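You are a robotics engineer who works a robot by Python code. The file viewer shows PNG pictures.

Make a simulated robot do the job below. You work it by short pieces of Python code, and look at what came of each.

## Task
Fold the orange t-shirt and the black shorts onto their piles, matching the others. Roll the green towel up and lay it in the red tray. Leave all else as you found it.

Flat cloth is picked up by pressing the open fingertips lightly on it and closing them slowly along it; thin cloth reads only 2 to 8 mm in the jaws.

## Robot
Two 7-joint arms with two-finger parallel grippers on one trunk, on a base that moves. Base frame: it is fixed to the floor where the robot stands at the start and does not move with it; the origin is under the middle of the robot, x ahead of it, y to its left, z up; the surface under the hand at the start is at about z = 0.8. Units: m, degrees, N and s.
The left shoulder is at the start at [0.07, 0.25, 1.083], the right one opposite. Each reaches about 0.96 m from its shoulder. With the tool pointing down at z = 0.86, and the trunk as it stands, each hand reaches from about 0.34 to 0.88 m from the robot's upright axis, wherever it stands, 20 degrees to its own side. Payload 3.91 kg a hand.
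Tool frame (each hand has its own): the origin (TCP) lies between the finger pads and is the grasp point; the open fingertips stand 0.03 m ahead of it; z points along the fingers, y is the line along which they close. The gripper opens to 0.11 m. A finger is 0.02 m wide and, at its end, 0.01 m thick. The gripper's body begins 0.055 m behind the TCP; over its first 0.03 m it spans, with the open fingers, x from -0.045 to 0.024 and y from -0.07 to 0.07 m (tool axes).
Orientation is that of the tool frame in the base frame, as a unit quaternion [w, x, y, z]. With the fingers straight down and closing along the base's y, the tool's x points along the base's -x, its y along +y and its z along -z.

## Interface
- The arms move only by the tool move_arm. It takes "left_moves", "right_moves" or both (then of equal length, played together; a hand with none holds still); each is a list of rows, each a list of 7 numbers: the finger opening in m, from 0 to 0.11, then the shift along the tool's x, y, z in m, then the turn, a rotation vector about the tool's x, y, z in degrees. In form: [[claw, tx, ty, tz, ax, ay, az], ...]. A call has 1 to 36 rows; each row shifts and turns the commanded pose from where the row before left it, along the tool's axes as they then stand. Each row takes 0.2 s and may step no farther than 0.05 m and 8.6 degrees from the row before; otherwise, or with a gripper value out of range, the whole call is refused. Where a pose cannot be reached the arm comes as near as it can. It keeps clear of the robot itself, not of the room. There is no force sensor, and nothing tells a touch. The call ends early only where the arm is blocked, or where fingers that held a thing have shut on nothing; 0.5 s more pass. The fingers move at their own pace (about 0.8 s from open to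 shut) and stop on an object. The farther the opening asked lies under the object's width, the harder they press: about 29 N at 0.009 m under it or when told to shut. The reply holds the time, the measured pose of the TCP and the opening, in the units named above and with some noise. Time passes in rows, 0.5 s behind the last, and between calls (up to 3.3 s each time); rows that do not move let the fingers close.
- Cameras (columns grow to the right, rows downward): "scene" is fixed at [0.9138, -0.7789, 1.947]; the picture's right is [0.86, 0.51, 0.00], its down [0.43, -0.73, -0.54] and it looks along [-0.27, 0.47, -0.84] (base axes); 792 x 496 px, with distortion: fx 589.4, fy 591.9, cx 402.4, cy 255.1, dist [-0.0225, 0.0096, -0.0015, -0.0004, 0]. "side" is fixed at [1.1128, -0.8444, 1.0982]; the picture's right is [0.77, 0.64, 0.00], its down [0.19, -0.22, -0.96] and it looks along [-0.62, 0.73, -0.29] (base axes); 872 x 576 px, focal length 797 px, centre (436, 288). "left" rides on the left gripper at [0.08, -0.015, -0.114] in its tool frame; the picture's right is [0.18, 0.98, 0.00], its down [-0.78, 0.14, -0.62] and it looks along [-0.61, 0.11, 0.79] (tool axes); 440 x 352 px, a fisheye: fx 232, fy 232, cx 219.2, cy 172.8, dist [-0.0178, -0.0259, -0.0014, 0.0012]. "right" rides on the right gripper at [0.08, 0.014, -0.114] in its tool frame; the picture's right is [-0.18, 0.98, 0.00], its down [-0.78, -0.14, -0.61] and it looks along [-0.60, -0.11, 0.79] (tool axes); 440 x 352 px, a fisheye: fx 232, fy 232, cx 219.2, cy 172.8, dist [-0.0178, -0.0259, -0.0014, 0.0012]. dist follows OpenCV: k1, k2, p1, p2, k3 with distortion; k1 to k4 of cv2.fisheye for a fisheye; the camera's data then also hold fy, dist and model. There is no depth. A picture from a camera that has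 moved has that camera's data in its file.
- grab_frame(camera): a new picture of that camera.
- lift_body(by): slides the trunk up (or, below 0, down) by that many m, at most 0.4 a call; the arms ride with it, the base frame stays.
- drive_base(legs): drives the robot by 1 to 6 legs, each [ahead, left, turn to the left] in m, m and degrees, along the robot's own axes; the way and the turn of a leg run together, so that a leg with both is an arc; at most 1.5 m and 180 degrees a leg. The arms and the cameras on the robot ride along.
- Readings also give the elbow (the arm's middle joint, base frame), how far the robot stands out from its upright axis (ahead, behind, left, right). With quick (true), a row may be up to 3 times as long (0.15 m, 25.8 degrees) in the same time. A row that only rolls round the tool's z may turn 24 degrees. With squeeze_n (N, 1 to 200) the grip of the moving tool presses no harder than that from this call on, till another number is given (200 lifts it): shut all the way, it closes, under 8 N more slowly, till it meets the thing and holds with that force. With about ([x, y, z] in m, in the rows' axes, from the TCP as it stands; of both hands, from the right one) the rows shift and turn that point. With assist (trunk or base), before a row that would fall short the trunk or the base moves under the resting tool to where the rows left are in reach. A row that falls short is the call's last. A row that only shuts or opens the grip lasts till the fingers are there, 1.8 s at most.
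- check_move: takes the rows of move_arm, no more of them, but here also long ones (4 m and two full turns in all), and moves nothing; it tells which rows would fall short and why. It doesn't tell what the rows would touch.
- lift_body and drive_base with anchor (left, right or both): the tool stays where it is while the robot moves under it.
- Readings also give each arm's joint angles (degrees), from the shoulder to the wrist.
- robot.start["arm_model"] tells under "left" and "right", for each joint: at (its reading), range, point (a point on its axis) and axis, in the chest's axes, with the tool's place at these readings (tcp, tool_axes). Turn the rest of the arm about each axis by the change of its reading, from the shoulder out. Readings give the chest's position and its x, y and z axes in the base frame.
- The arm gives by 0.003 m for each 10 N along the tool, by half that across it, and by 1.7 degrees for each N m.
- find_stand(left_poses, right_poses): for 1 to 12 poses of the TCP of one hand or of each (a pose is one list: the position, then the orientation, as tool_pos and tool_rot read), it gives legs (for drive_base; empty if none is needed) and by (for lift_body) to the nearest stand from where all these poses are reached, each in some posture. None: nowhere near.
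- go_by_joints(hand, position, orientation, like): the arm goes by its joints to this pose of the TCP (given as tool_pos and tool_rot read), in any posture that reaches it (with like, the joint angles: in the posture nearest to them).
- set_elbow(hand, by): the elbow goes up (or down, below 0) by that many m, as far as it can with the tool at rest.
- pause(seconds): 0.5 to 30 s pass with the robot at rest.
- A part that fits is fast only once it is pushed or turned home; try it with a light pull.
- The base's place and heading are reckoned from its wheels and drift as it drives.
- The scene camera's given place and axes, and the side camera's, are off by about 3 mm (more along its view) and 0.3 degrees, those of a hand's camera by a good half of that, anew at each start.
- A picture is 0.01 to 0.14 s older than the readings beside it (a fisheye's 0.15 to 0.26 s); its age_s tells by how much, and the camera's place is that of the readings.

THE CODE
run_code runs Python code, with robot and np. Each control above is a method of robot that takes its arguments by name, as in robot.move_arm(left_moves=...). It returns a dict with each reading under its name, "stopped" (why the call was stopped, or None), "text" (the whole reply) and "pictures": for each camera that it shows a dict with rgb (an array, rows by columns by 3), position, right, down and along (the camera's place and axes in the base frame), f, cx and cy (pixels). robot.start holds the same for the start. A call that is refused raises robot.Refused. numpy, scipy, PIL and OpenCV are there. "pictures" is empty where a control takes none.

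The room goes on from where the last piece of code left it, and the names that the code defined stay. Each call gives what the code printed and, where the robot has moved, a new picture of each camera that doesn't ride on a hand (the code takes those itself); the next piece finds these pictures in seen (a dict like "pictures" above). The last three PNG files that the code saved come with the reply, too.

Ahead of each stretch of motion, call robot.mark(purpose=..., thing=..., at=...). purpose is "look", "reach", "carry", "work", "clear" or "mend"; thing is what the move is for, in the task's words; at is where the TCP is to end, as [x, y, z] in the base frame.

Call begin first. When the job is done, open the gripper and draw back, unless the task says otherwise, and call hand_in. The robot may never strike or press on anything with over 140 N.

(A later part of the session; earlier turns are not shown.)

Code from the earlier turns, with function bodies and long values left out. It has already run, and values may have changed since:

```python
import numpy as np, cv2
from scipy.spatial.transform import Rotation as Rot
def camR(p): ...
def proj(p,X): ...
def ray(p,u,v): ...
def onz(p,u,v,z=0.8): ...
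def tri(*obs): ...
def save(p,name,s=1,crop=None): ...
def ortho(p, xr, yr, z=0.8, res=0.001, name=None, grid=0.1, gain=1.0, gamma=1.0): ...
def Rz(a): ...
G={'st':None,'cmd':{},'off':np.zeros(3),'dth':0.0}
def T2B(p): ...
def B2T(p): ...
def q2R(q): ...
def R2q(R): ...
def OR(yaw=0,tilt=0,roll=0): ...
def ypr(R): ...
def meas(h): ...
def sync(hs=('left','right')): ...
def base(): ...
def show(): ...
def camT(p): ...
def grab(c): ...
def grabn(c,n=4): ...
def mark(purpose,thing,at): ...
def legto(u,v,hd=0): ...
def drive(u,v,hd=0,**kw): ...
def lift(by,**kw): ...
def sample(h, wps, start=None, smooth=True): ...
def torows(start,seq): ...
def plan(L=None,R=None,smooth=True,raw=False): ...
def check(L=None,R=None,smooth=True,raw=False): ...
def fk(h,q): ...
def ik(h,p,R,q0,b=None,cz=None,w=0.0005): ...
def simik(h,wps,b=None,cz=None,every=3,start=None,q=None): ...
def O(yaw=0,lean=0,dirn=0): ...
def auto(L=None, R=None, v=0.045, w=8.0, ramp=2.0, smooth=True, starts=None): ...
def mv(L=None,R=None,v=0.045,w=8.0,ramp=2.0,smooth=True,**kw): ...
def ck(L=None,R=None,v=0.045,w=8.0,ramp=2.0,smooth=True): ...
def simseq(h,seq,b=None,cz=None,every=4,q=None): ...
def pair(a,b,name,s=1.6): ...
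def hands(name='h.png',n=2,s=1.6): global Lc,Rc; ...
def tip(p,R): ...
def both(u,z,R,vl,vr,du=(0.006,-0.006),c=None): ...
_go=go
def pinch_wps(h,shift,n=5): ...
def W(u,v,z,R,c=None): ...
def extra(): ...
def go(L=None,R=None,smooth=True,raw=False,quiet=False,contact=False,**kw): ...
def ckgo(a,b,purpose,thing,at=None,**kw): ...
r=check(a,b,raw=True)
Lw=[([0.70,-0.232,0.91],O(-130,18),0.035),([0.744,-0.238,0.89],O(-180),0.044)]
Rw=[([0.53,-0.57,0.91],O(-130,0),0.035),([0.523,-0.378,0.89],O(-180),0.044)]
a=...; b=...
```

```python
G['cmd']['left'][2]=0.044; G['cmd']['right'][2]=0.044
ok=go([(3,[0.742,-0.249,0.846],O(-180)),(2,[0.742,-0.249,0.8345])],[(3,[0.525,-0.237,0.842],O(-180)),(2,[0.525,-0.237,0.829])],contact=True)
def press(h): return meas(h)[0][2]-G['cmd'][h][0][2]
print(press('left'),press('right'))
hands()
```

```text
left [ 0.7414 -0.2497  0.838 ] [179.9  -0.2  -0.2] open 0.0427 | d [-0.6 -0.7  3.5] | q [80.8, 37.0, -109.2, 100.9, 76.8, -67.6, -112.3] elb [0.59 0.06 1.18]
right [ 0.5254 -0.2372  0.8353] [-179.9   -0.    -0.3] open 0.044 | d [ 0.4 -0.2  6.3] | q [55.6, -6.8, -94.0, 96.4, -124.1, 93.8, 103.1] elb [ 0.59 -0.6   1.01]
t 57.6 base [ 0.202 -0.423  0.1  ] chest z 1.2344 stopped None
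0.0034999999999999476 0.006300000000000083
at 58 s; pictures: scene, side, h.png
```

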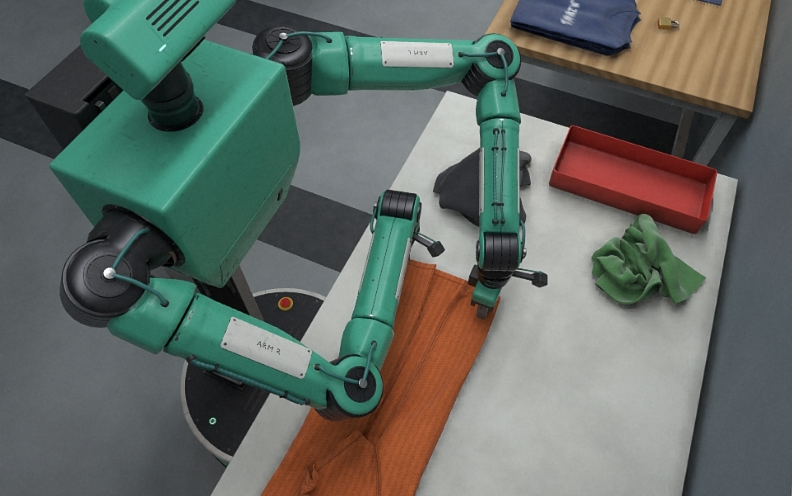

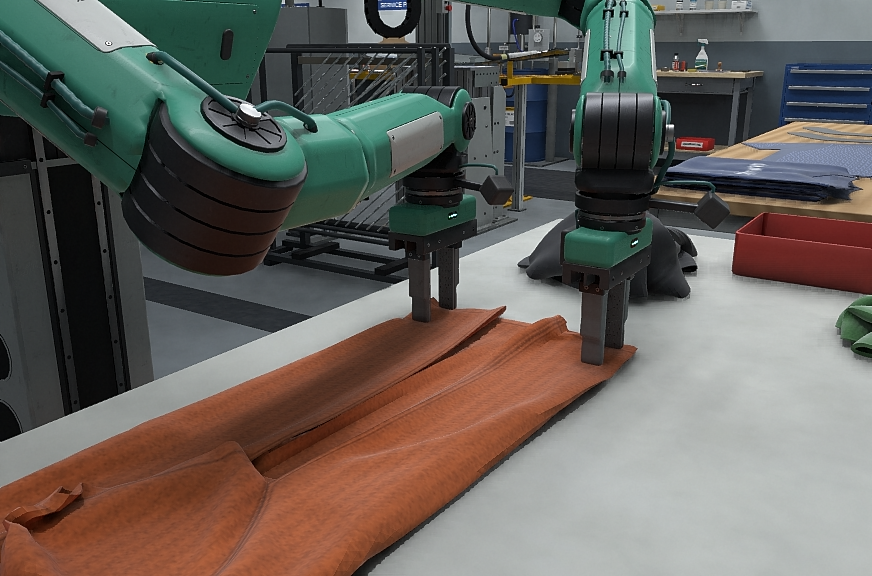

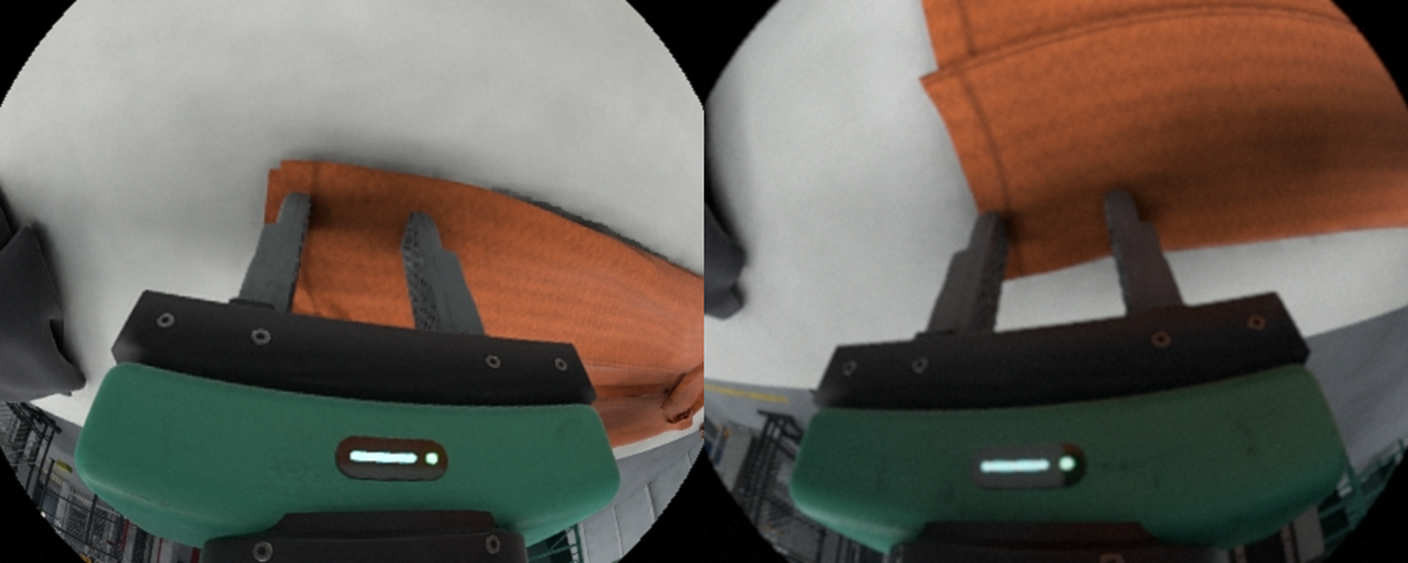

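```python
mark('work','orange t-shirt',[0.742,-0.28,0.89])
go(pinch_wps('left',[0,-0.016,0],6),pinch_wps('right',[0,-0.017,0.001],6),contact=True,smooth=False)
go([(4,[0.742,-0.279,0.892],O(-180,4,90))],[(4,[0.525,-0.268,0.889],O(-180,4,90))])
hands()
save(seen['side'] if False else grab('side'),'a.png',2,(330,180,760,460))
```

```text
left [ 0.7421 -0.2649  0.838 ] [ 1.799e+02 -1.000e-01 -3.000e-01] open 0.0053 | d [0.1 0.1 3.5] | q [80.6, 35.0, -108.7, 100.3, 76.8, -68.3, -110.9] elb [0.6  0.04 1.17]
right [ 0.5248 -0.252   0.8355] [ 1.799e+02 -1.000e-01 -5.000e-01] open 0.0082 | d [-0.2  2.   5.5] | q [55.7, -4.6, -94.0, 99.3, -124.3, 94.1, 103.8] elb [ 0.59 -0.62  1.01]
t 59.4 base [ 0.202 -0.422  0.1  ] chest z 1.234 stopped None
left [ 0.742  -0.2786  0.8923] [-1.8e+02 -1.0e-01 -3.8e+00] open 0.0049 | d [0.  0.4 0.3] | q [86.2, 33.2, -107.8, 103.3, 80.4, -75.1, -107.7] elb [0.61 0.03 1.2 ]
right [ 0.5247 -0.2677  0.8891] [179.8  -0.2  -3.9] open 0.0078 | d [-0.3  0.3  0.1] | q [58.3, -1.6, -89.6, 107.5, -121.7, 96.6, 106.2] elb [ 0.61 -0.64  1.02]
t 60.9 base [ 0.202 -0.422  0.1  ] chest z 1.2335 stopped None
at 61 s; pictures: scene, side, h.png, a.png
```

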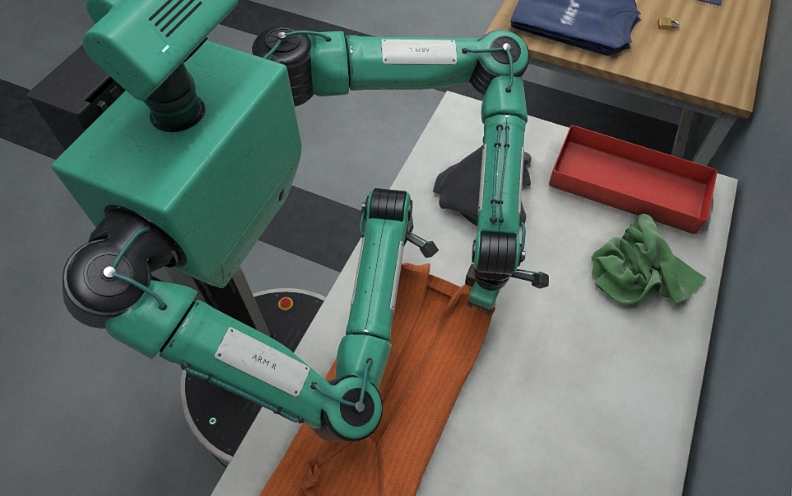

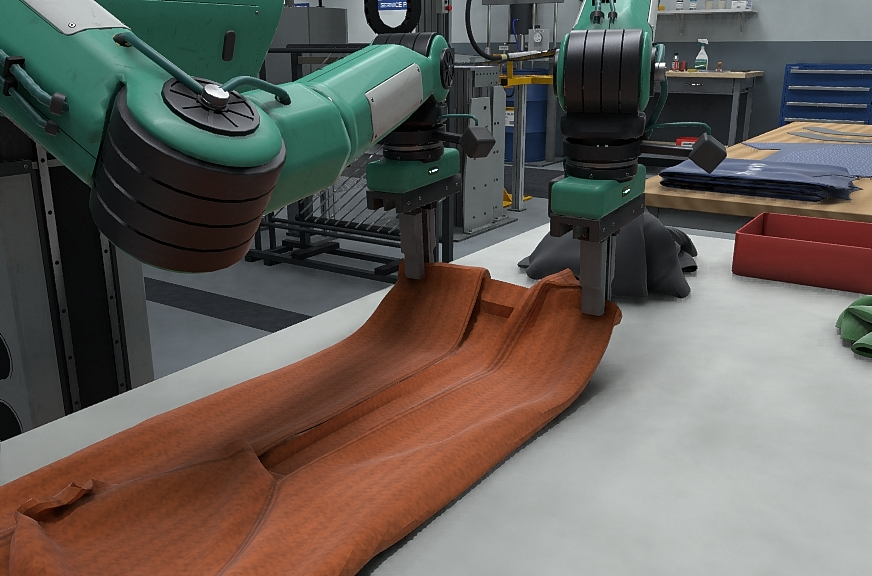

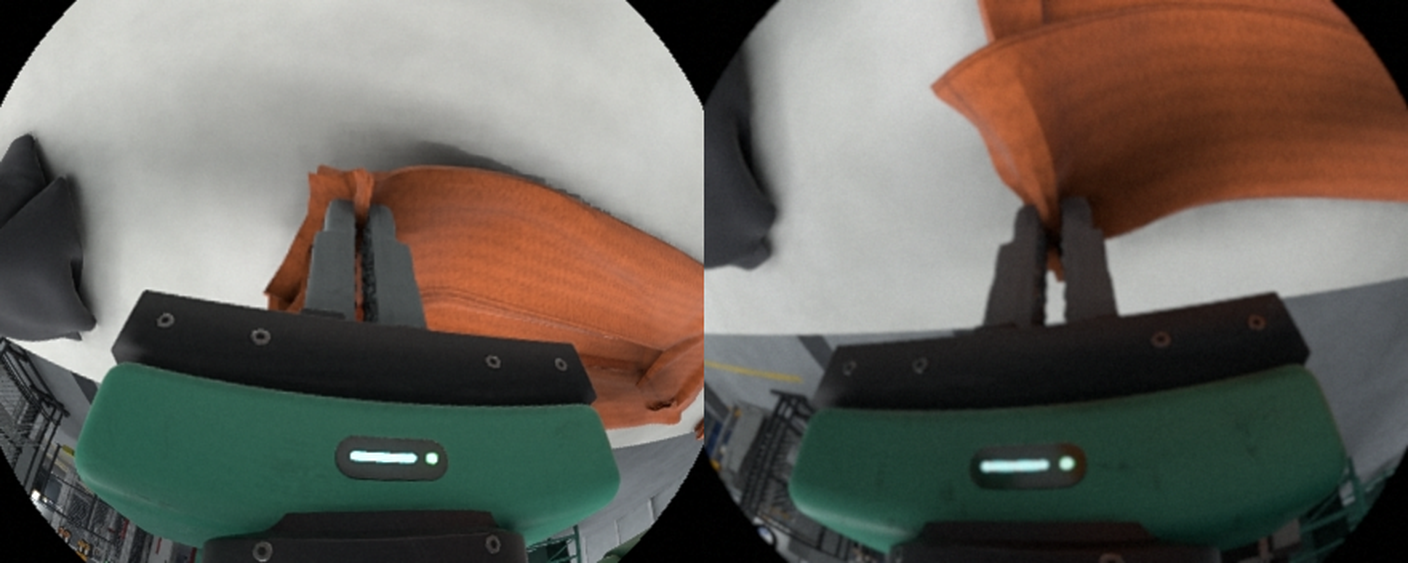

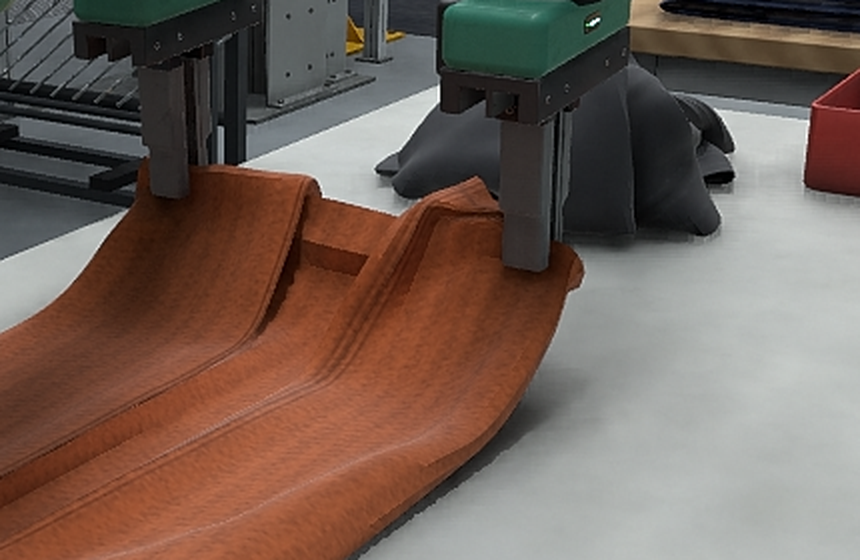

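```python
Lw=[W(0.742,-0.325,0.945,O(-180,14,90)),W(0.742,-0.415,1.012,O(-180,25,90))]
Rw=[W(0.525,-0.314,0.942,O(-180,14,90)),W(0.525,-0.404,1.009,O(-180,25,90))]
a,b=auto(Lw,Rw,v=0.035)
# look ahead: the last part from the next stand
bb=np.array([0.2,-0.675,0])
ql=simseq('left',a,every=20); qr=simseq('right',b,every=20)
for h,q,u in (('left',ql,0.742),('right',qr,0.525)):
    for v,z,ln in ((-0.75,0.96,35),(-0.82,0.84,45),(-0.87,0.85,40)):
        Rm=O(-180,ln,90); q,e,an,el=ik(h,tip([u,v,z],Rm),Rm,q,b=bb); print(h,v,q.round(0),round(e,4),el.round(2))
```

```text
left 8 [ 0.74 -0.43  1.04] q [  99.    5. -104.   89.   96. -102.  -99.] err 0.000 0.0 elb [ 0.66 -0.15  1.29]
right 8 [ 0.52 -0.42  1.04] q [  59.   26.  -68.  139. -109.   91.  104.] err 0.000 0.0 elb [ 0.59 -0.83  1.05]
left -0.75 [  93.  -13. -109.   68.   94. -107. -101.] 0.0 [ 0.65 -0.53  1.25]
left -0.82 [  68.  -21.  -97.   51.   61. -113. -108.] 0.0282 [ 0.61 -0.59  1.1 ]
left -0.87 [  67.  -21.  -90.   54.   56. -111. -107.] 0.0458 [ 0.6  -0.59  1.09]
right -0.75 [  45.   52.  -63.  142. -106.   69.   79.] 0.008 [ 0.46 -1.23  1.06]
right -0.82 [  28.   68.  -69.  132. -101.   39.   47.] 0.0 [ 0.35 -1.29  1.09]
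right -0.87 [ 29.  76. -68. 133. -97.  41.  43.] 0.0 [ 0.33 -1.31  1.14]
at 61 s; pictures: none, as the robot has not moved
```

```python
Lw=[W(0.742,-0.31,0.93,O(-180,12,90)),W(0.742,-0.36,0.985,O(-180,20,90))]
Rw=[W(0.525,-0.299,0.927,O(-180,12,90)),W(0.525,-0.349,0.982,O(-180,20,90))]
a,b=auto(Lw,Rw,v=0.035)
ql=simseq('left',a,every=20); qr=simseq('right',b,every=20)
bb=np.array([0.2,-0.762,0])
for h,q,u in (('left',ql,0.742),('right',qr,0.525)):
    for v,z,ln in ((-0.70,0.985,20),(-0.77,0.92,27),(-0.82,0.845,40),(-0.86,0.85,38)):
        Rm=O(-180,ln,90); q,e,an,el=ik(h,tip([u,v,z],Rm),Rm,q,b=bb); print(h,v,q.round(0),round(e,4),el.round(2))
```

```text
left 6 [ 0.74 -0.37  1.01] q [  97.   15. -105.   97.   92.  -96. -100.] err 0.000 0.0 elb [ 0.66 -0.08  1.28]
right 6 [ 0.52 -0.36  1.01] q [  60.   15.  -74.  131. -114.   94.  107.] err 0.000 0.0 elb [ 0.61 -0.75  1.05]
left -0.7 [  97.   15. -105.   97.   92.  -96. -100.] 0.0 [ 0.65 -0.42  1.28]
left -0.77 [  91.    1. -109.   83.   90.  -98.  -98.] 0.0 [ 0.67 -0.53  1.23]
left -0.82 [  82.  -16. -117.   60.   87. -104. -103.] 0.0 [ 0.64 -0.64  1.17]
left -0.86 [  80.  -21. -115.   53.   86. -104. -105.] 0.0 [ 0.63 -0.67  1.16]
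right -0.7 [  61.   16.  -73.  132. -113.   94.  107.] 0.0 [ 0.61 -1.11  1.05]
right -0.77 [  50.   36.  -75.  138. -121.   79.   94.] 0.0 [ 0.53 -1.23  1.02]
right -0.82 [  38.   53.  -78.  134. -122.   50.   74.] 0.0 [ 0.43 -1.32  1.04]
right -0.86 [  39.   59.  -77.  135. -118.   49.   69.] 0.0 [ 0.41 -1.35  1.07]
at 61 s; pictures: none, as the robot has not moved
```

```python
if ckgo(a,b,'work','orange t-shirt',at=[0.742,-0.71,1.01]):
    drive(0.202,-0.762,0); print(extra())
    hands()
    a_=ortho(Lc,(0.42,0.85),(-1.0,-0.45),z=0.812,res=0.0008,grid=0.05); b_=ortho(Rc,(0.42,0.85),(-1.0,-0.45),z=0.808,res=0.0008,grid=0.05)
    save(np.hstack([a_,b_]),'a.png')
```

```text
left [ 0.7428 -0.3705  1.0123] [-179.9    0.2  -20.2] open 0.0048 | d [ 0.8 -0.2 -0.9] | q [97.1, 14.9, -104.7, 96.2, 92.1, -96.5, -100.0] elb [ 0.65 -0.09  1.28]
right [ 0.5252 -0.3608  1.01  ] [-179.9    0.   -20. ] open 0.0078 | d [ 0.2 -1.5 -0.2] | q [60.8, 15.3, -73.9, 131.3, -113.9, 94.5, 106.7] elb [ 0.61 -0.76  1.05]
t 63.4 base [ 0.202 -0.423  0.1  ] chest z 1.2332 stopped None
left [ 0.7414 -0.7162  1.0125] [-1.798e+02  1.000e-01 -1.990e+01] open 0.0048 | d [0. 0. 0.] | q [97.1, 15.1, -104.6, 96.5, 92.0, -96.3, -99.9] elb [ 0.65 -0.43  1.28]
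right [ 0.5244 -0.7078  1.0098] [-179.7   -0.   -20.1] open 0.0078 | d [0. 0. 0.] | q [60.8, 15.3, -73.9, 131.3, -113.9, 94.4, 106.7] elb [ 0.61 -1.1   1.05]
t 66.2 base [ 0.195 -0.768  0.4  ] chest z 1.2333 stopped None
[]
at 66 s; pictures: scene, side, h.png, a.png
```

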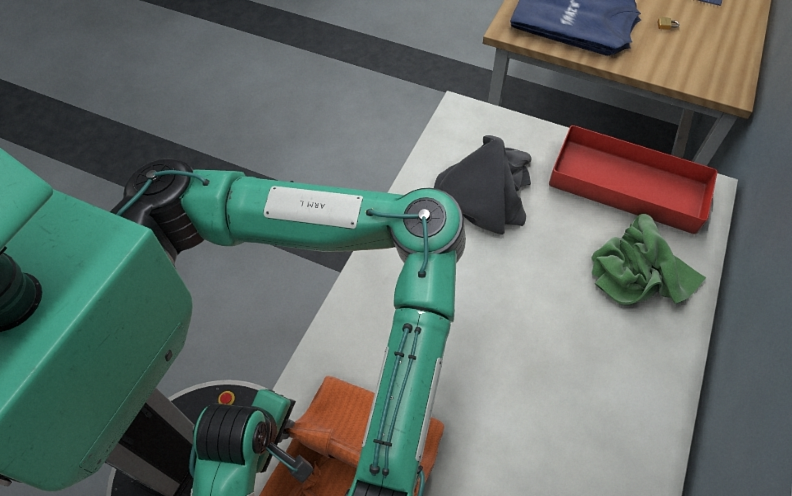

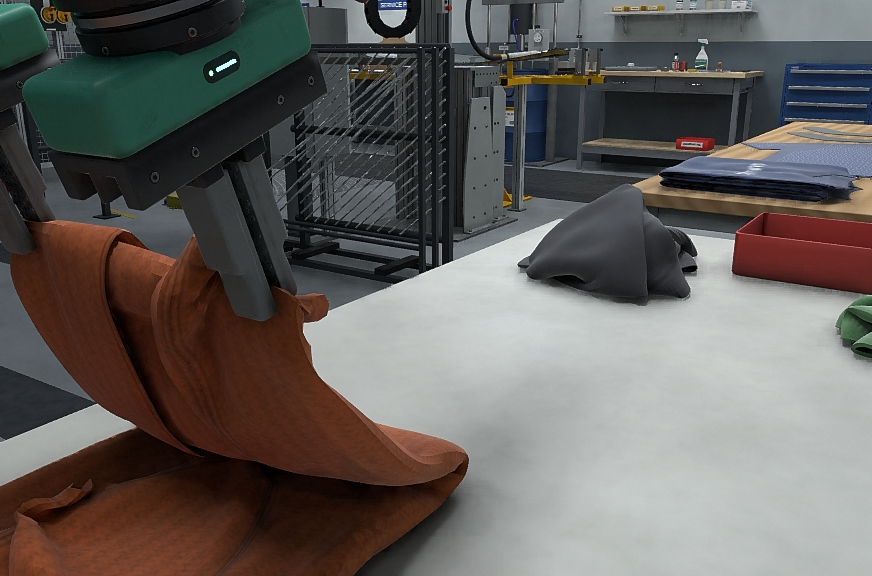

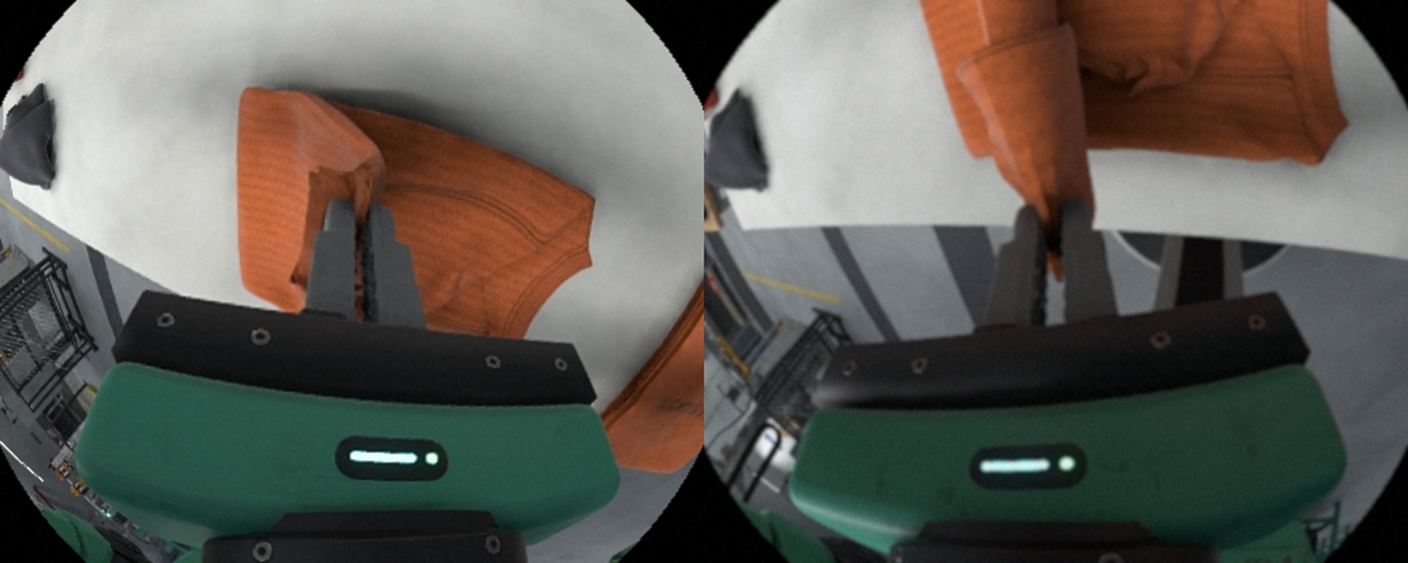

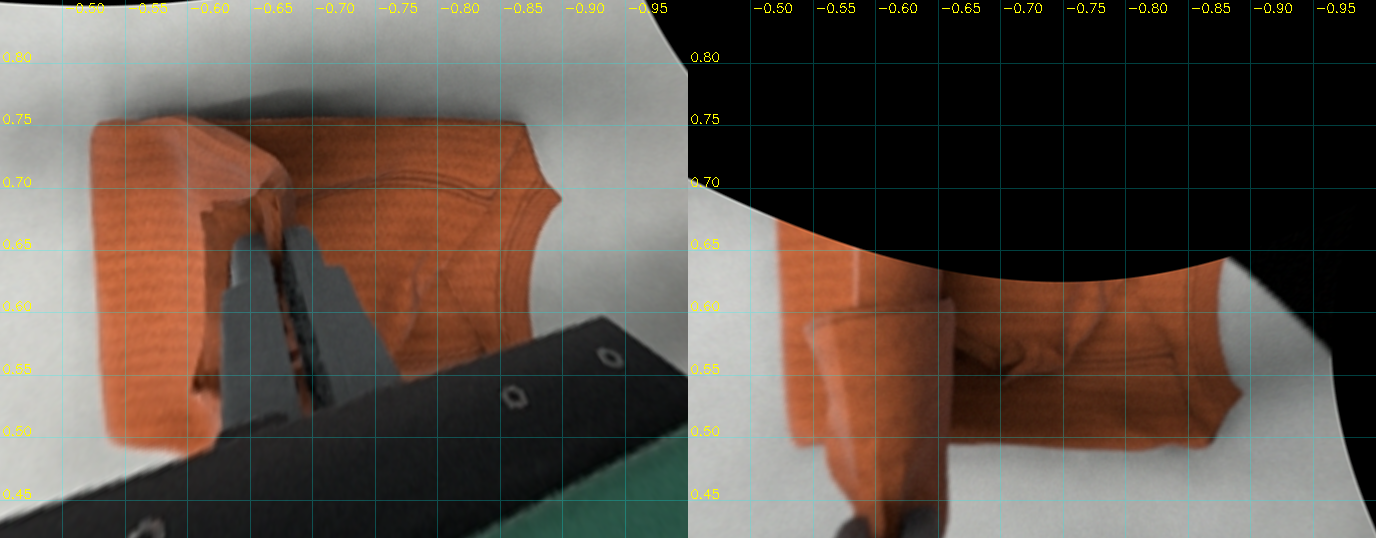

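```python
Lw=[W(0.737,-0.775,0.915,O(-180,28,90)),W(0.734,-0.820,0.843,O(-180,42,90))]
Rw=[W(0.520,-0.772,0.912,O(-180,28,90)),W(0.517,-0.820,0.838,O(-180,42,90))]
a,b=auto(Lw,Rw,v=0.03,w=5)
if ckgo(a,b,'work','orange t-shirt'):
    hands()
    a_=ortho(Lc,(0.42,0.85),(-1.0,-0.45),z=0.82,res=0.0008,grid=0.05); b_=ortho(Rc,(0.42,0.85),(-1.0,-0.45),z=0.816,res=0.0008,grid=0.05)
    save(np.hstack([a_,b_]),'a.png')
```

```text
left [ 0.7338 -0.8402  0.8652] [180.   0. -42.] open 0.0048 | d [-0.2 -0.1 -0.1] | q [81.8, -16.4, -117.9, 60.7, 86.9, -104.9, -101.5] elb [ 0.64 -0.64  1.17]
right [ 0.5167 -0.8392  0.8602] [180.   0. -42.] open 0.0078 | d [-0.3  0.9 -0.1] | q [35.2, 52.7, -76.8, 133.6, -123.9, 47.9, 73.3] elb [ 0.42 -1.32  1.02]
t 69.3 base [ 0.195 -0.768  0.5  ] chest z 1.233 stopped None
at 69 s; pictures: scene, side, h.png, a.png
```

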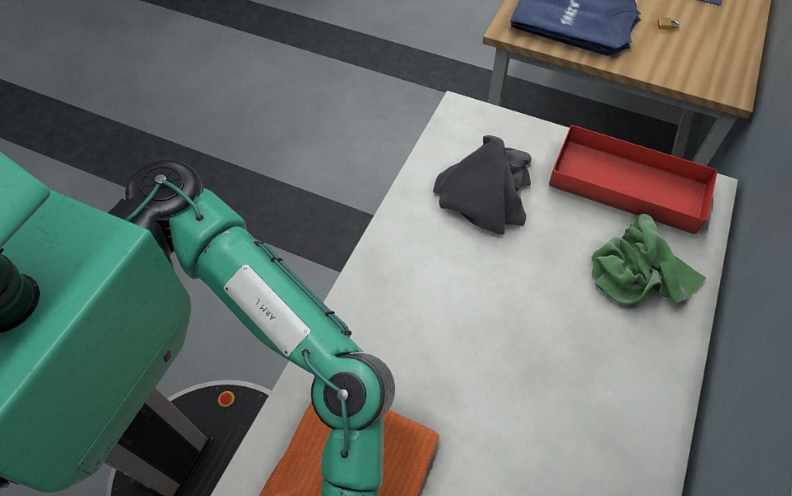

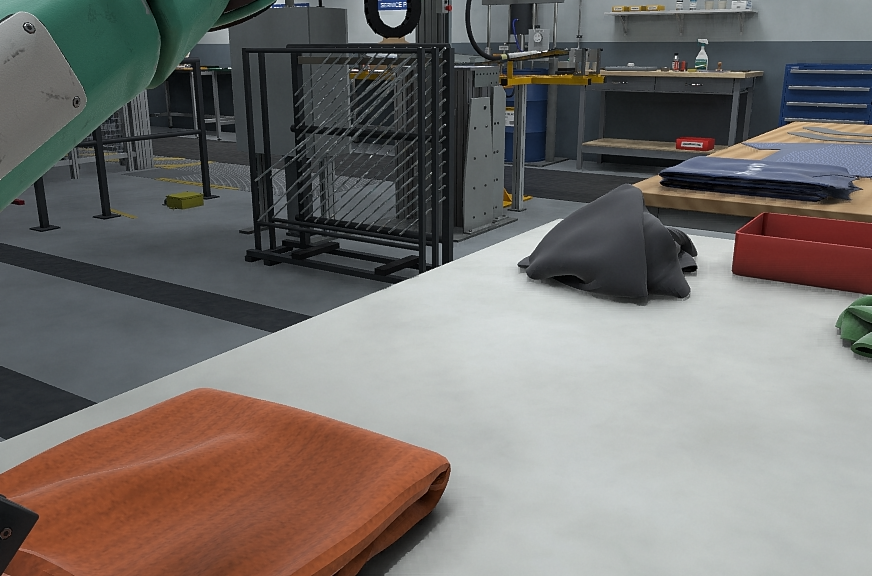

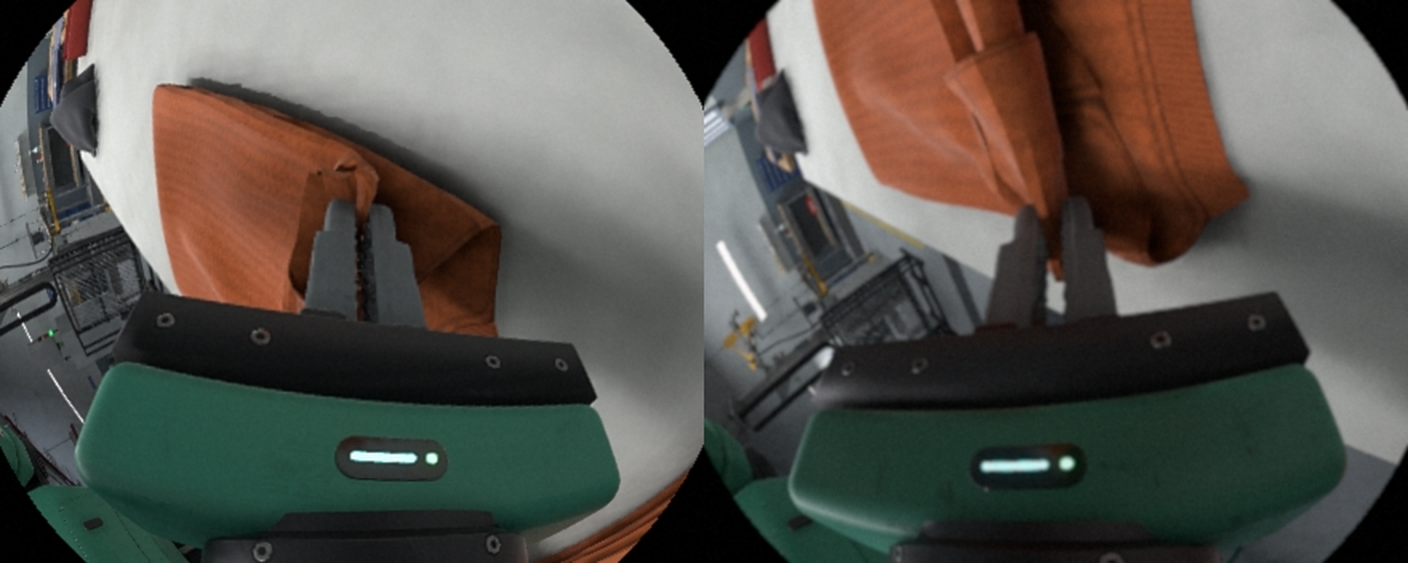

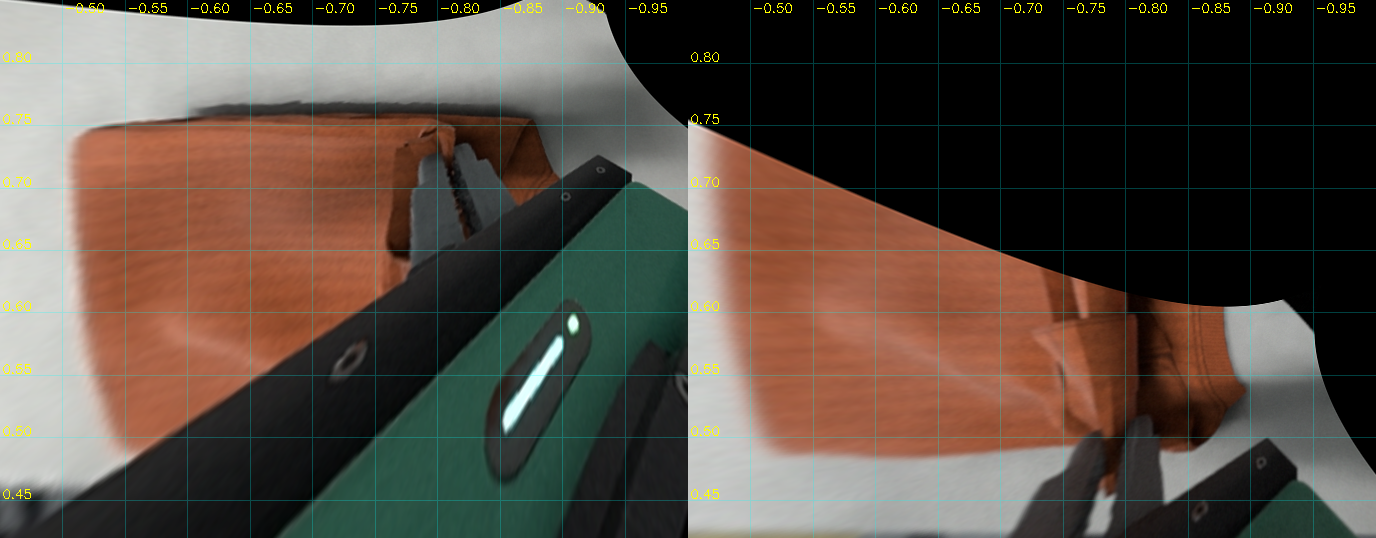

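```python
def rel(h,u,z):
    return sample(h,[(2,tip([u,-0.828,z],O(-180,42,90)),None,0.026),(3,tip([u,-0.868,z+0.012],O(-180,32,90)),O(-180,32,90),0.028)])
a,b=rel('left',0.734,0.843),rel('right',0.517,0.838)
a2,b2=auto([([0.734,-0.83,0.935],O(-180,15,90),0.04),([0.731,-0.64,0.94],O(-180),0.055),([0.731,-0.57,0.905],O(-180),0.055)],
           [([0.519,-0.83,0.93],O(-180,15,90),0.04),([0.522,-0.64,0.935],O(-180),0.055),([0.522,-0.57,0.90],O(-180),0.055)],starts={'left':a[-1],'right':b[-1]},ramp=1)
if ckgo(a,b,'clear','orange t-shirt',quiet=True):
    hands('h0.png',n=1)
    if ckgo(a2,b2,'reach','orange t-shirt',at=[0.731,-0.57,0.84]):
        hands()
        a_=ortho(Lc,(0.42,0.85),(-0.97,-0.42),z=0.825,res=0.0008,grid=0.05); b_=ortho(Rc,(0.42,0.85),(-0.97,-0.42),z=0.822,res=0.0008,grid=0.05)
        save(np.hstack([a_,b_]),'a.png')
```

```text
left [ 0.7313 -0.5687  0.9051] [179.9  -0.2  -0.2] open 0.0547 | d [0.3 1.3 0.1] | q [86.5, 43.2, -106.6, 108.1, 80.9, -72.9, -113.6] elb [ 0.57 -0.26  1.21]
right [ 0.5223 -0.5675  0.8999] [179.8   0.2  -0. ] open 0.0547 | d [ 0.3  2.5 -0.1] | q [65.9, -10.2, -93.8, 98.6, -113.5, 94.1, 109.2] elb [ 0.62 -0.92  1.07]
t 74.5 base [ 0.195 -0.768  0.5  ] chest z 1.2336 stopped None
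at 75 s; pictures: scene, side, h0.png, h.png, a.png
```

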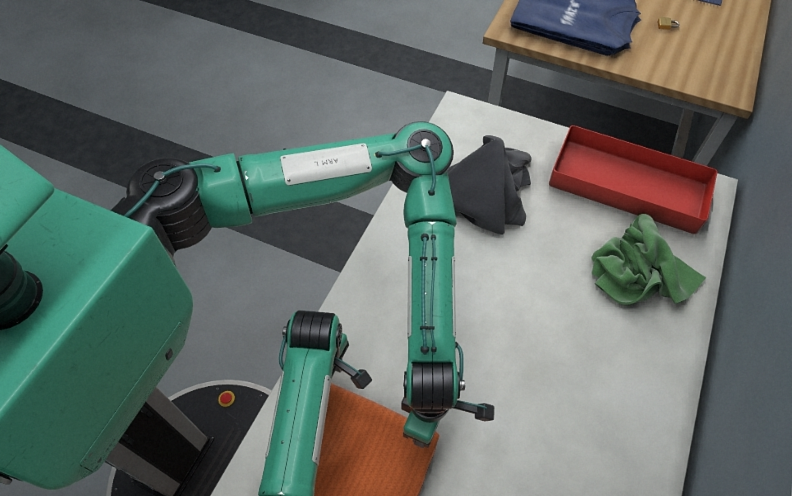

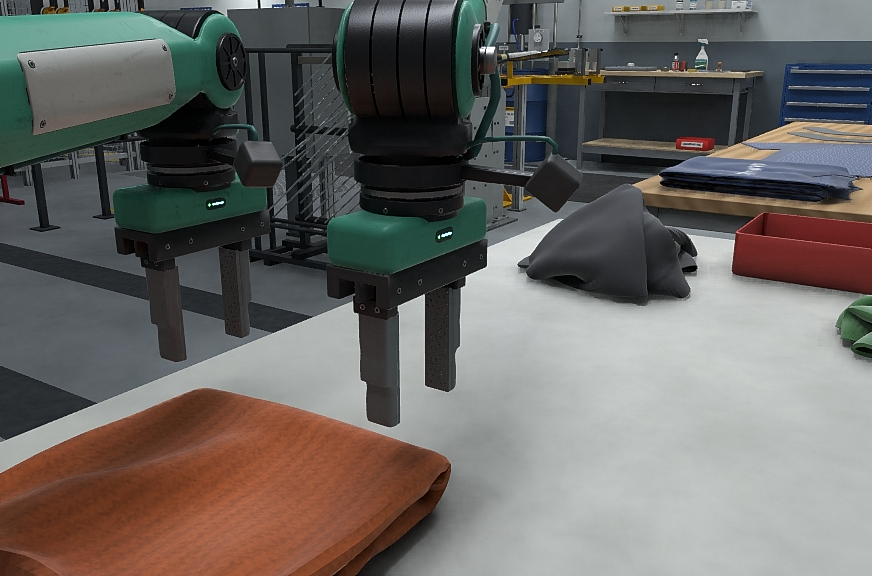

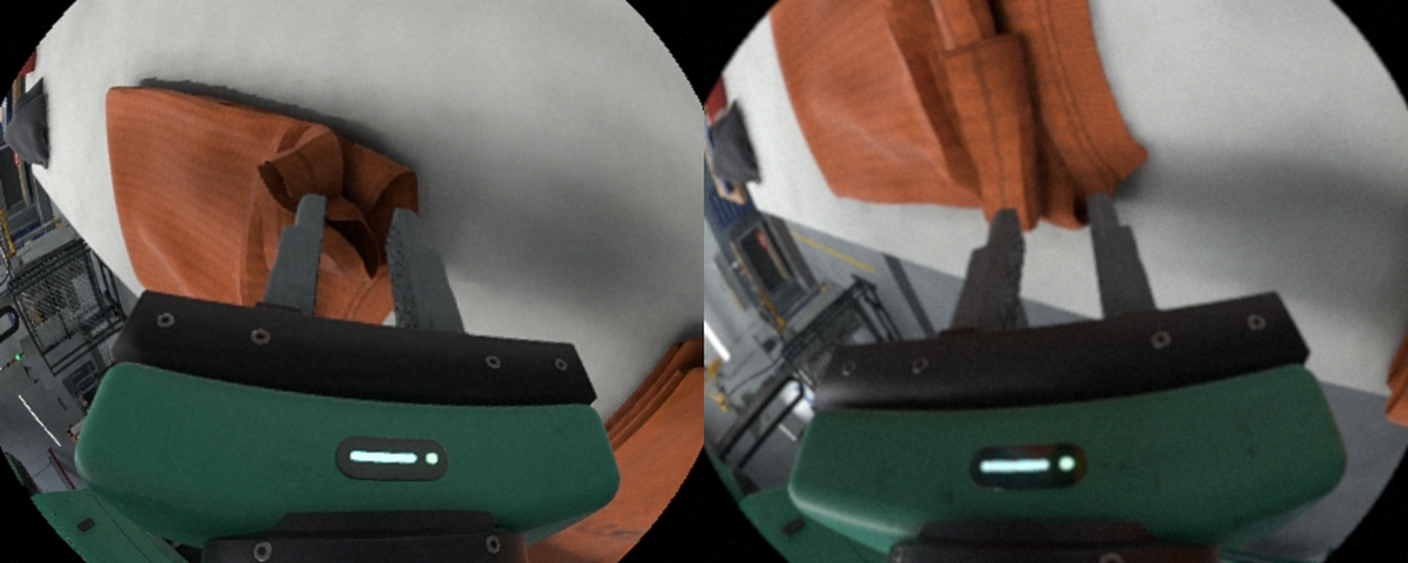

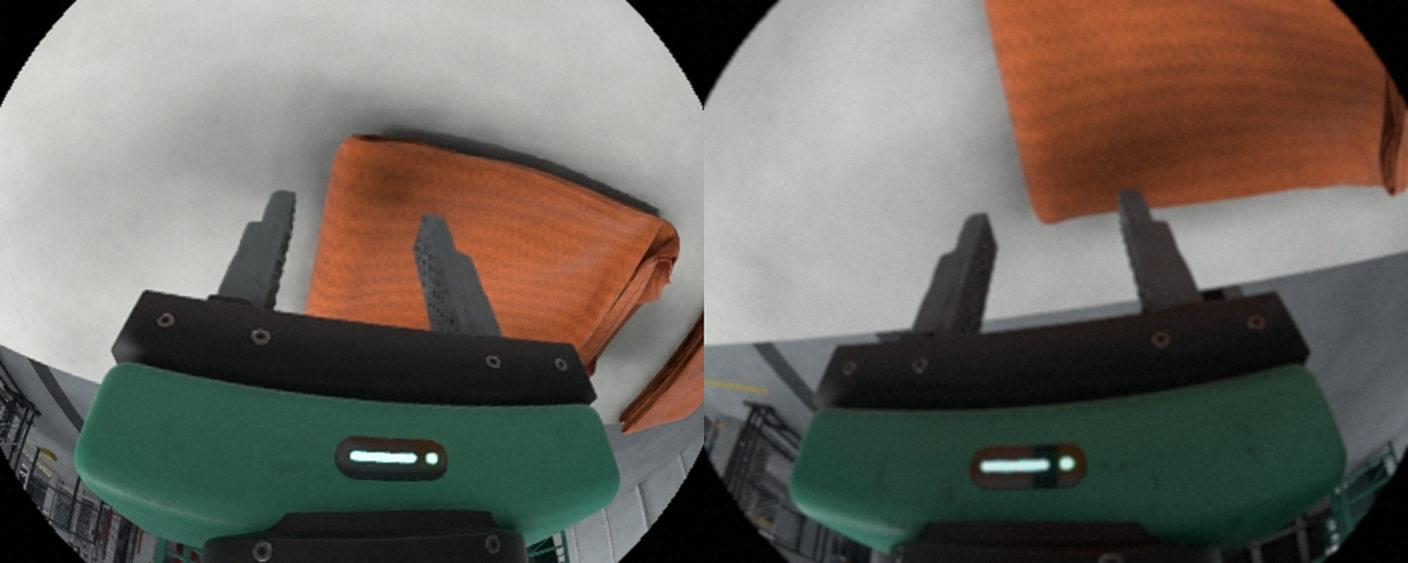

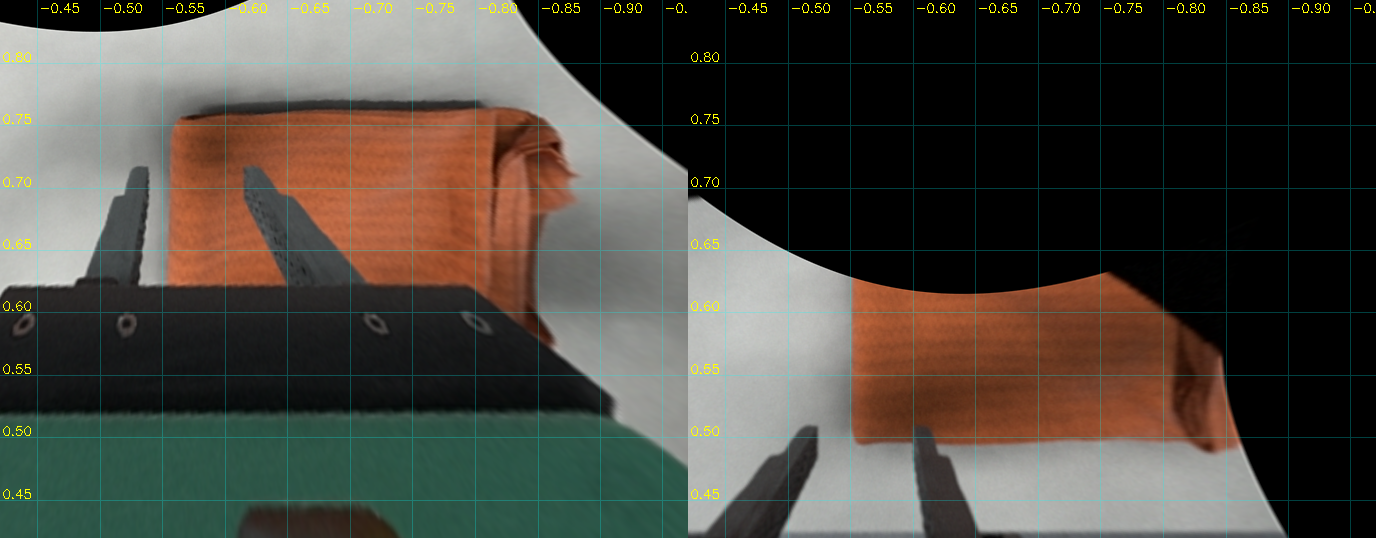

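```python
hands('h.png',n=8,s=1)
save(Lc,'a.png',7,(320,110,440,260)); save(Rc,'b.png',7,(350,10,440,150))
Sc=grabn('scene',3); save(Sc,'c.png',3,(220,340,520,496))
```

```text
at 75 s; pictures: a.png, b.png, c.png
```

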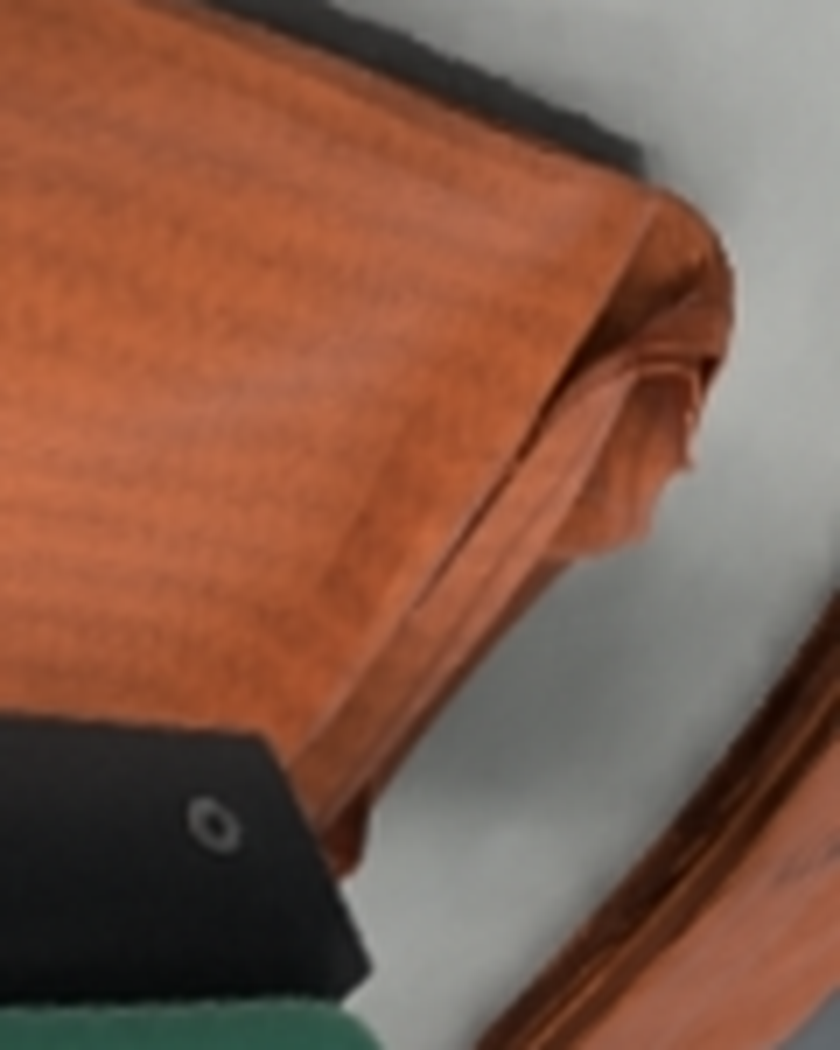

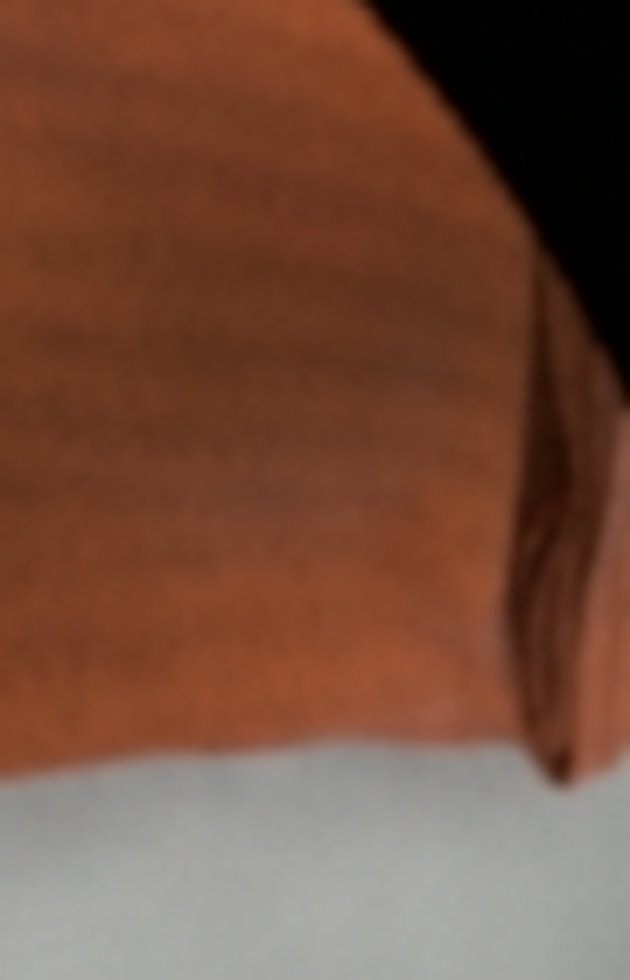

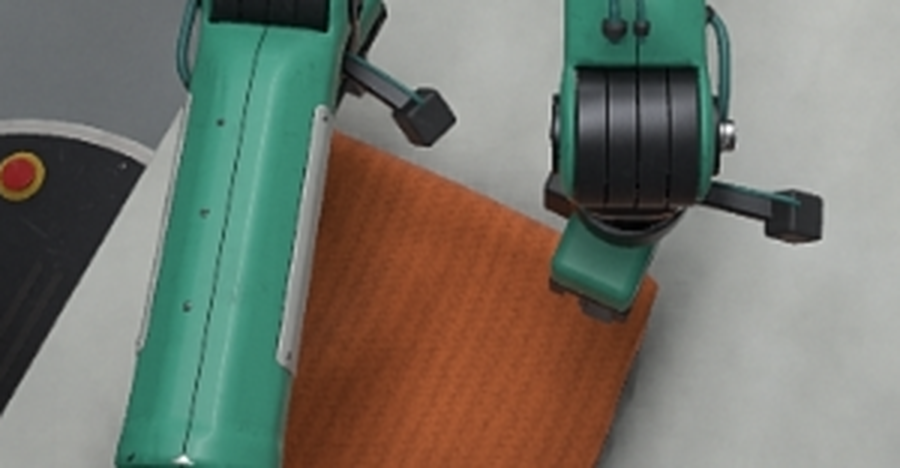

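```python
Rm=O(-180,4,-90)
ya=Rm[:,1] if Rm[1,1]<0 else -Rm[:,1]   # closing axis, toward -v
print(ya)
Lw=[([0.729,-0.70,0.895],O(-180,3,-90),0.02),([0.729,-0.750,0.865],Rm,0.014),([0.729,-0.752,0.842],Rm,0.014)]
Rw=[([0.524,-0.70,0.892],O(-180,3,-90),0.02),([0.524,-0.750,0.862],Rm,0.014),([0.524,-0.752,0.839],Rm,0.014)]
a,b=auto(Lw,Rw,v=0.035,ramp=2.5)
ckgo(a,b,'mend','orange t-shirt',contact=True); print(press('left'),press('right')); hands()
```

```text
[ 1.22315521e-16 -9.97564050e-01  6.97564737e-02]
left [ 0.7299 -0.7513  0.8442] [-180.    -0.     4.1] open 0.0138 | d [0.9 0.7 2.2] | q [78.9, 19.7, -105.5, 95.2, 77.9, -68.1, -101.6] elb [ 0.64 -0.4   1.15]
right [ 0.5235 -0.7503  0.8405] [179.8  -0.3   3.8] open 0.0129 | d [-0.5  1.7  1.5] | q [63.4, 14.3, -100.8, 118.8, -120.0, 91.8, 108.0] elb [ 0.62 -1.1   1.05]
t 76.9 base [ 0.195 -0.768  0.5  ] chest z 1.2326 stopped None
0.0021999999999999797 0.0015000000000000568
at 77 s; pictures: scene, side, h.png
```

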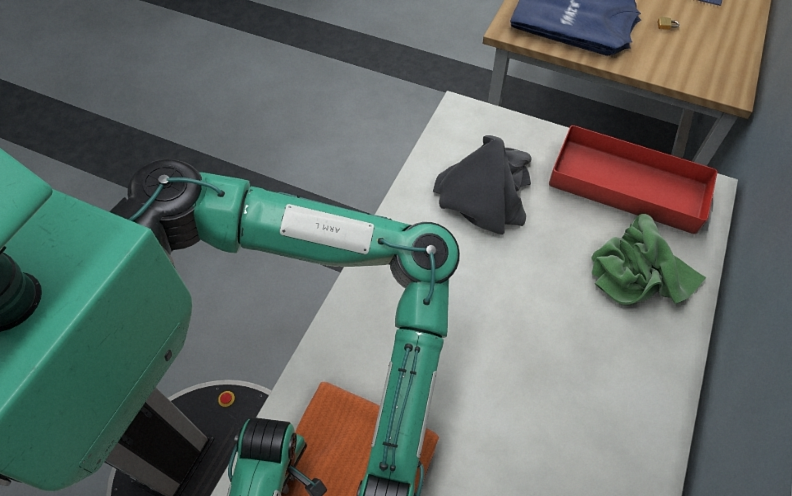

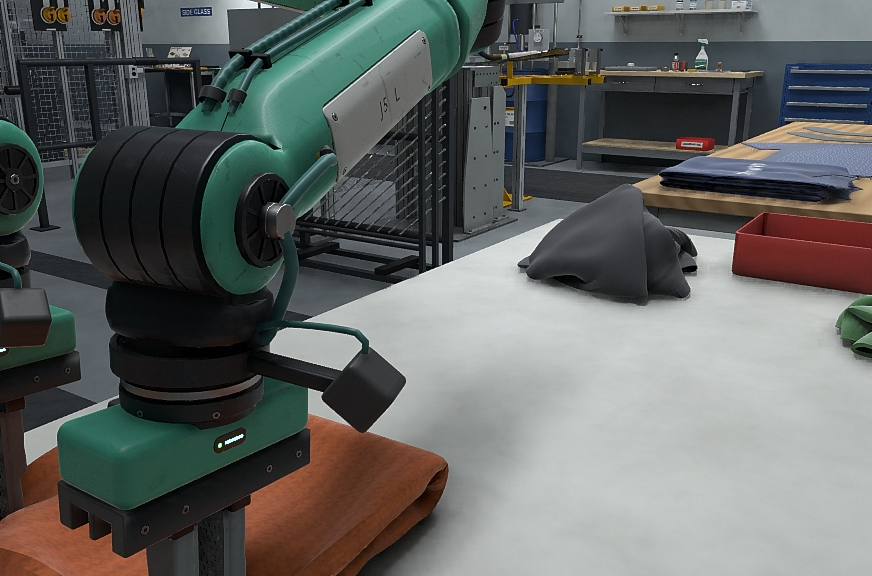

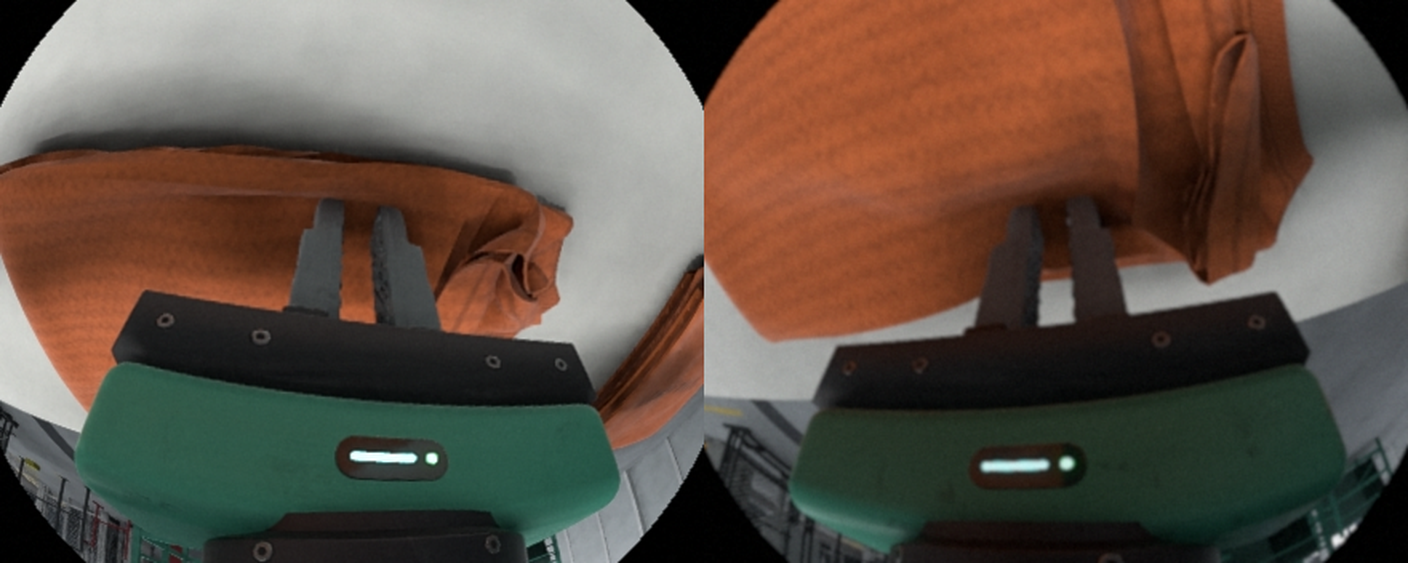

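```python
def spread(h):
    p,R,c=G['cmd'][h]; p=p+[0,0,-0.0012]
    return [(1,p,None,0.018),(10,p+ya*0.046,None,0.11)]
go(spread('left'),spread('right'),contact=True,smooth=False); print(press('left'),press('right')); hands()
```

```text
left [ 0.7299 -0.7975  0.8465] [179.9  -0.2   3. ] open 0.11 | d [0.9 0.4 2.5] | q [78.4, 13.2, -104.6, 90.8, 78.1, -70.2, -99.6] elb [ 0.65 -0.44  1.15]
right [ 0.5236 -0.7958  0.8434] [-1.799e+02 -1.000e-01  3.100e+00] open 0.1098 | d [-0.4  2.1  2.4] | q [63.9, 21.7, -101.3, 124.2, -121.3, 90.3, 105.9] elb [ 0.61 -1.15  1.06]
t 79.4 base [ 0.195 -0.768  0.5  ] chest z 1.2325 stopped None
0.0024912022077703266 0.0023912022077703377
at 80 s; pictures: scene, side, h.png
```

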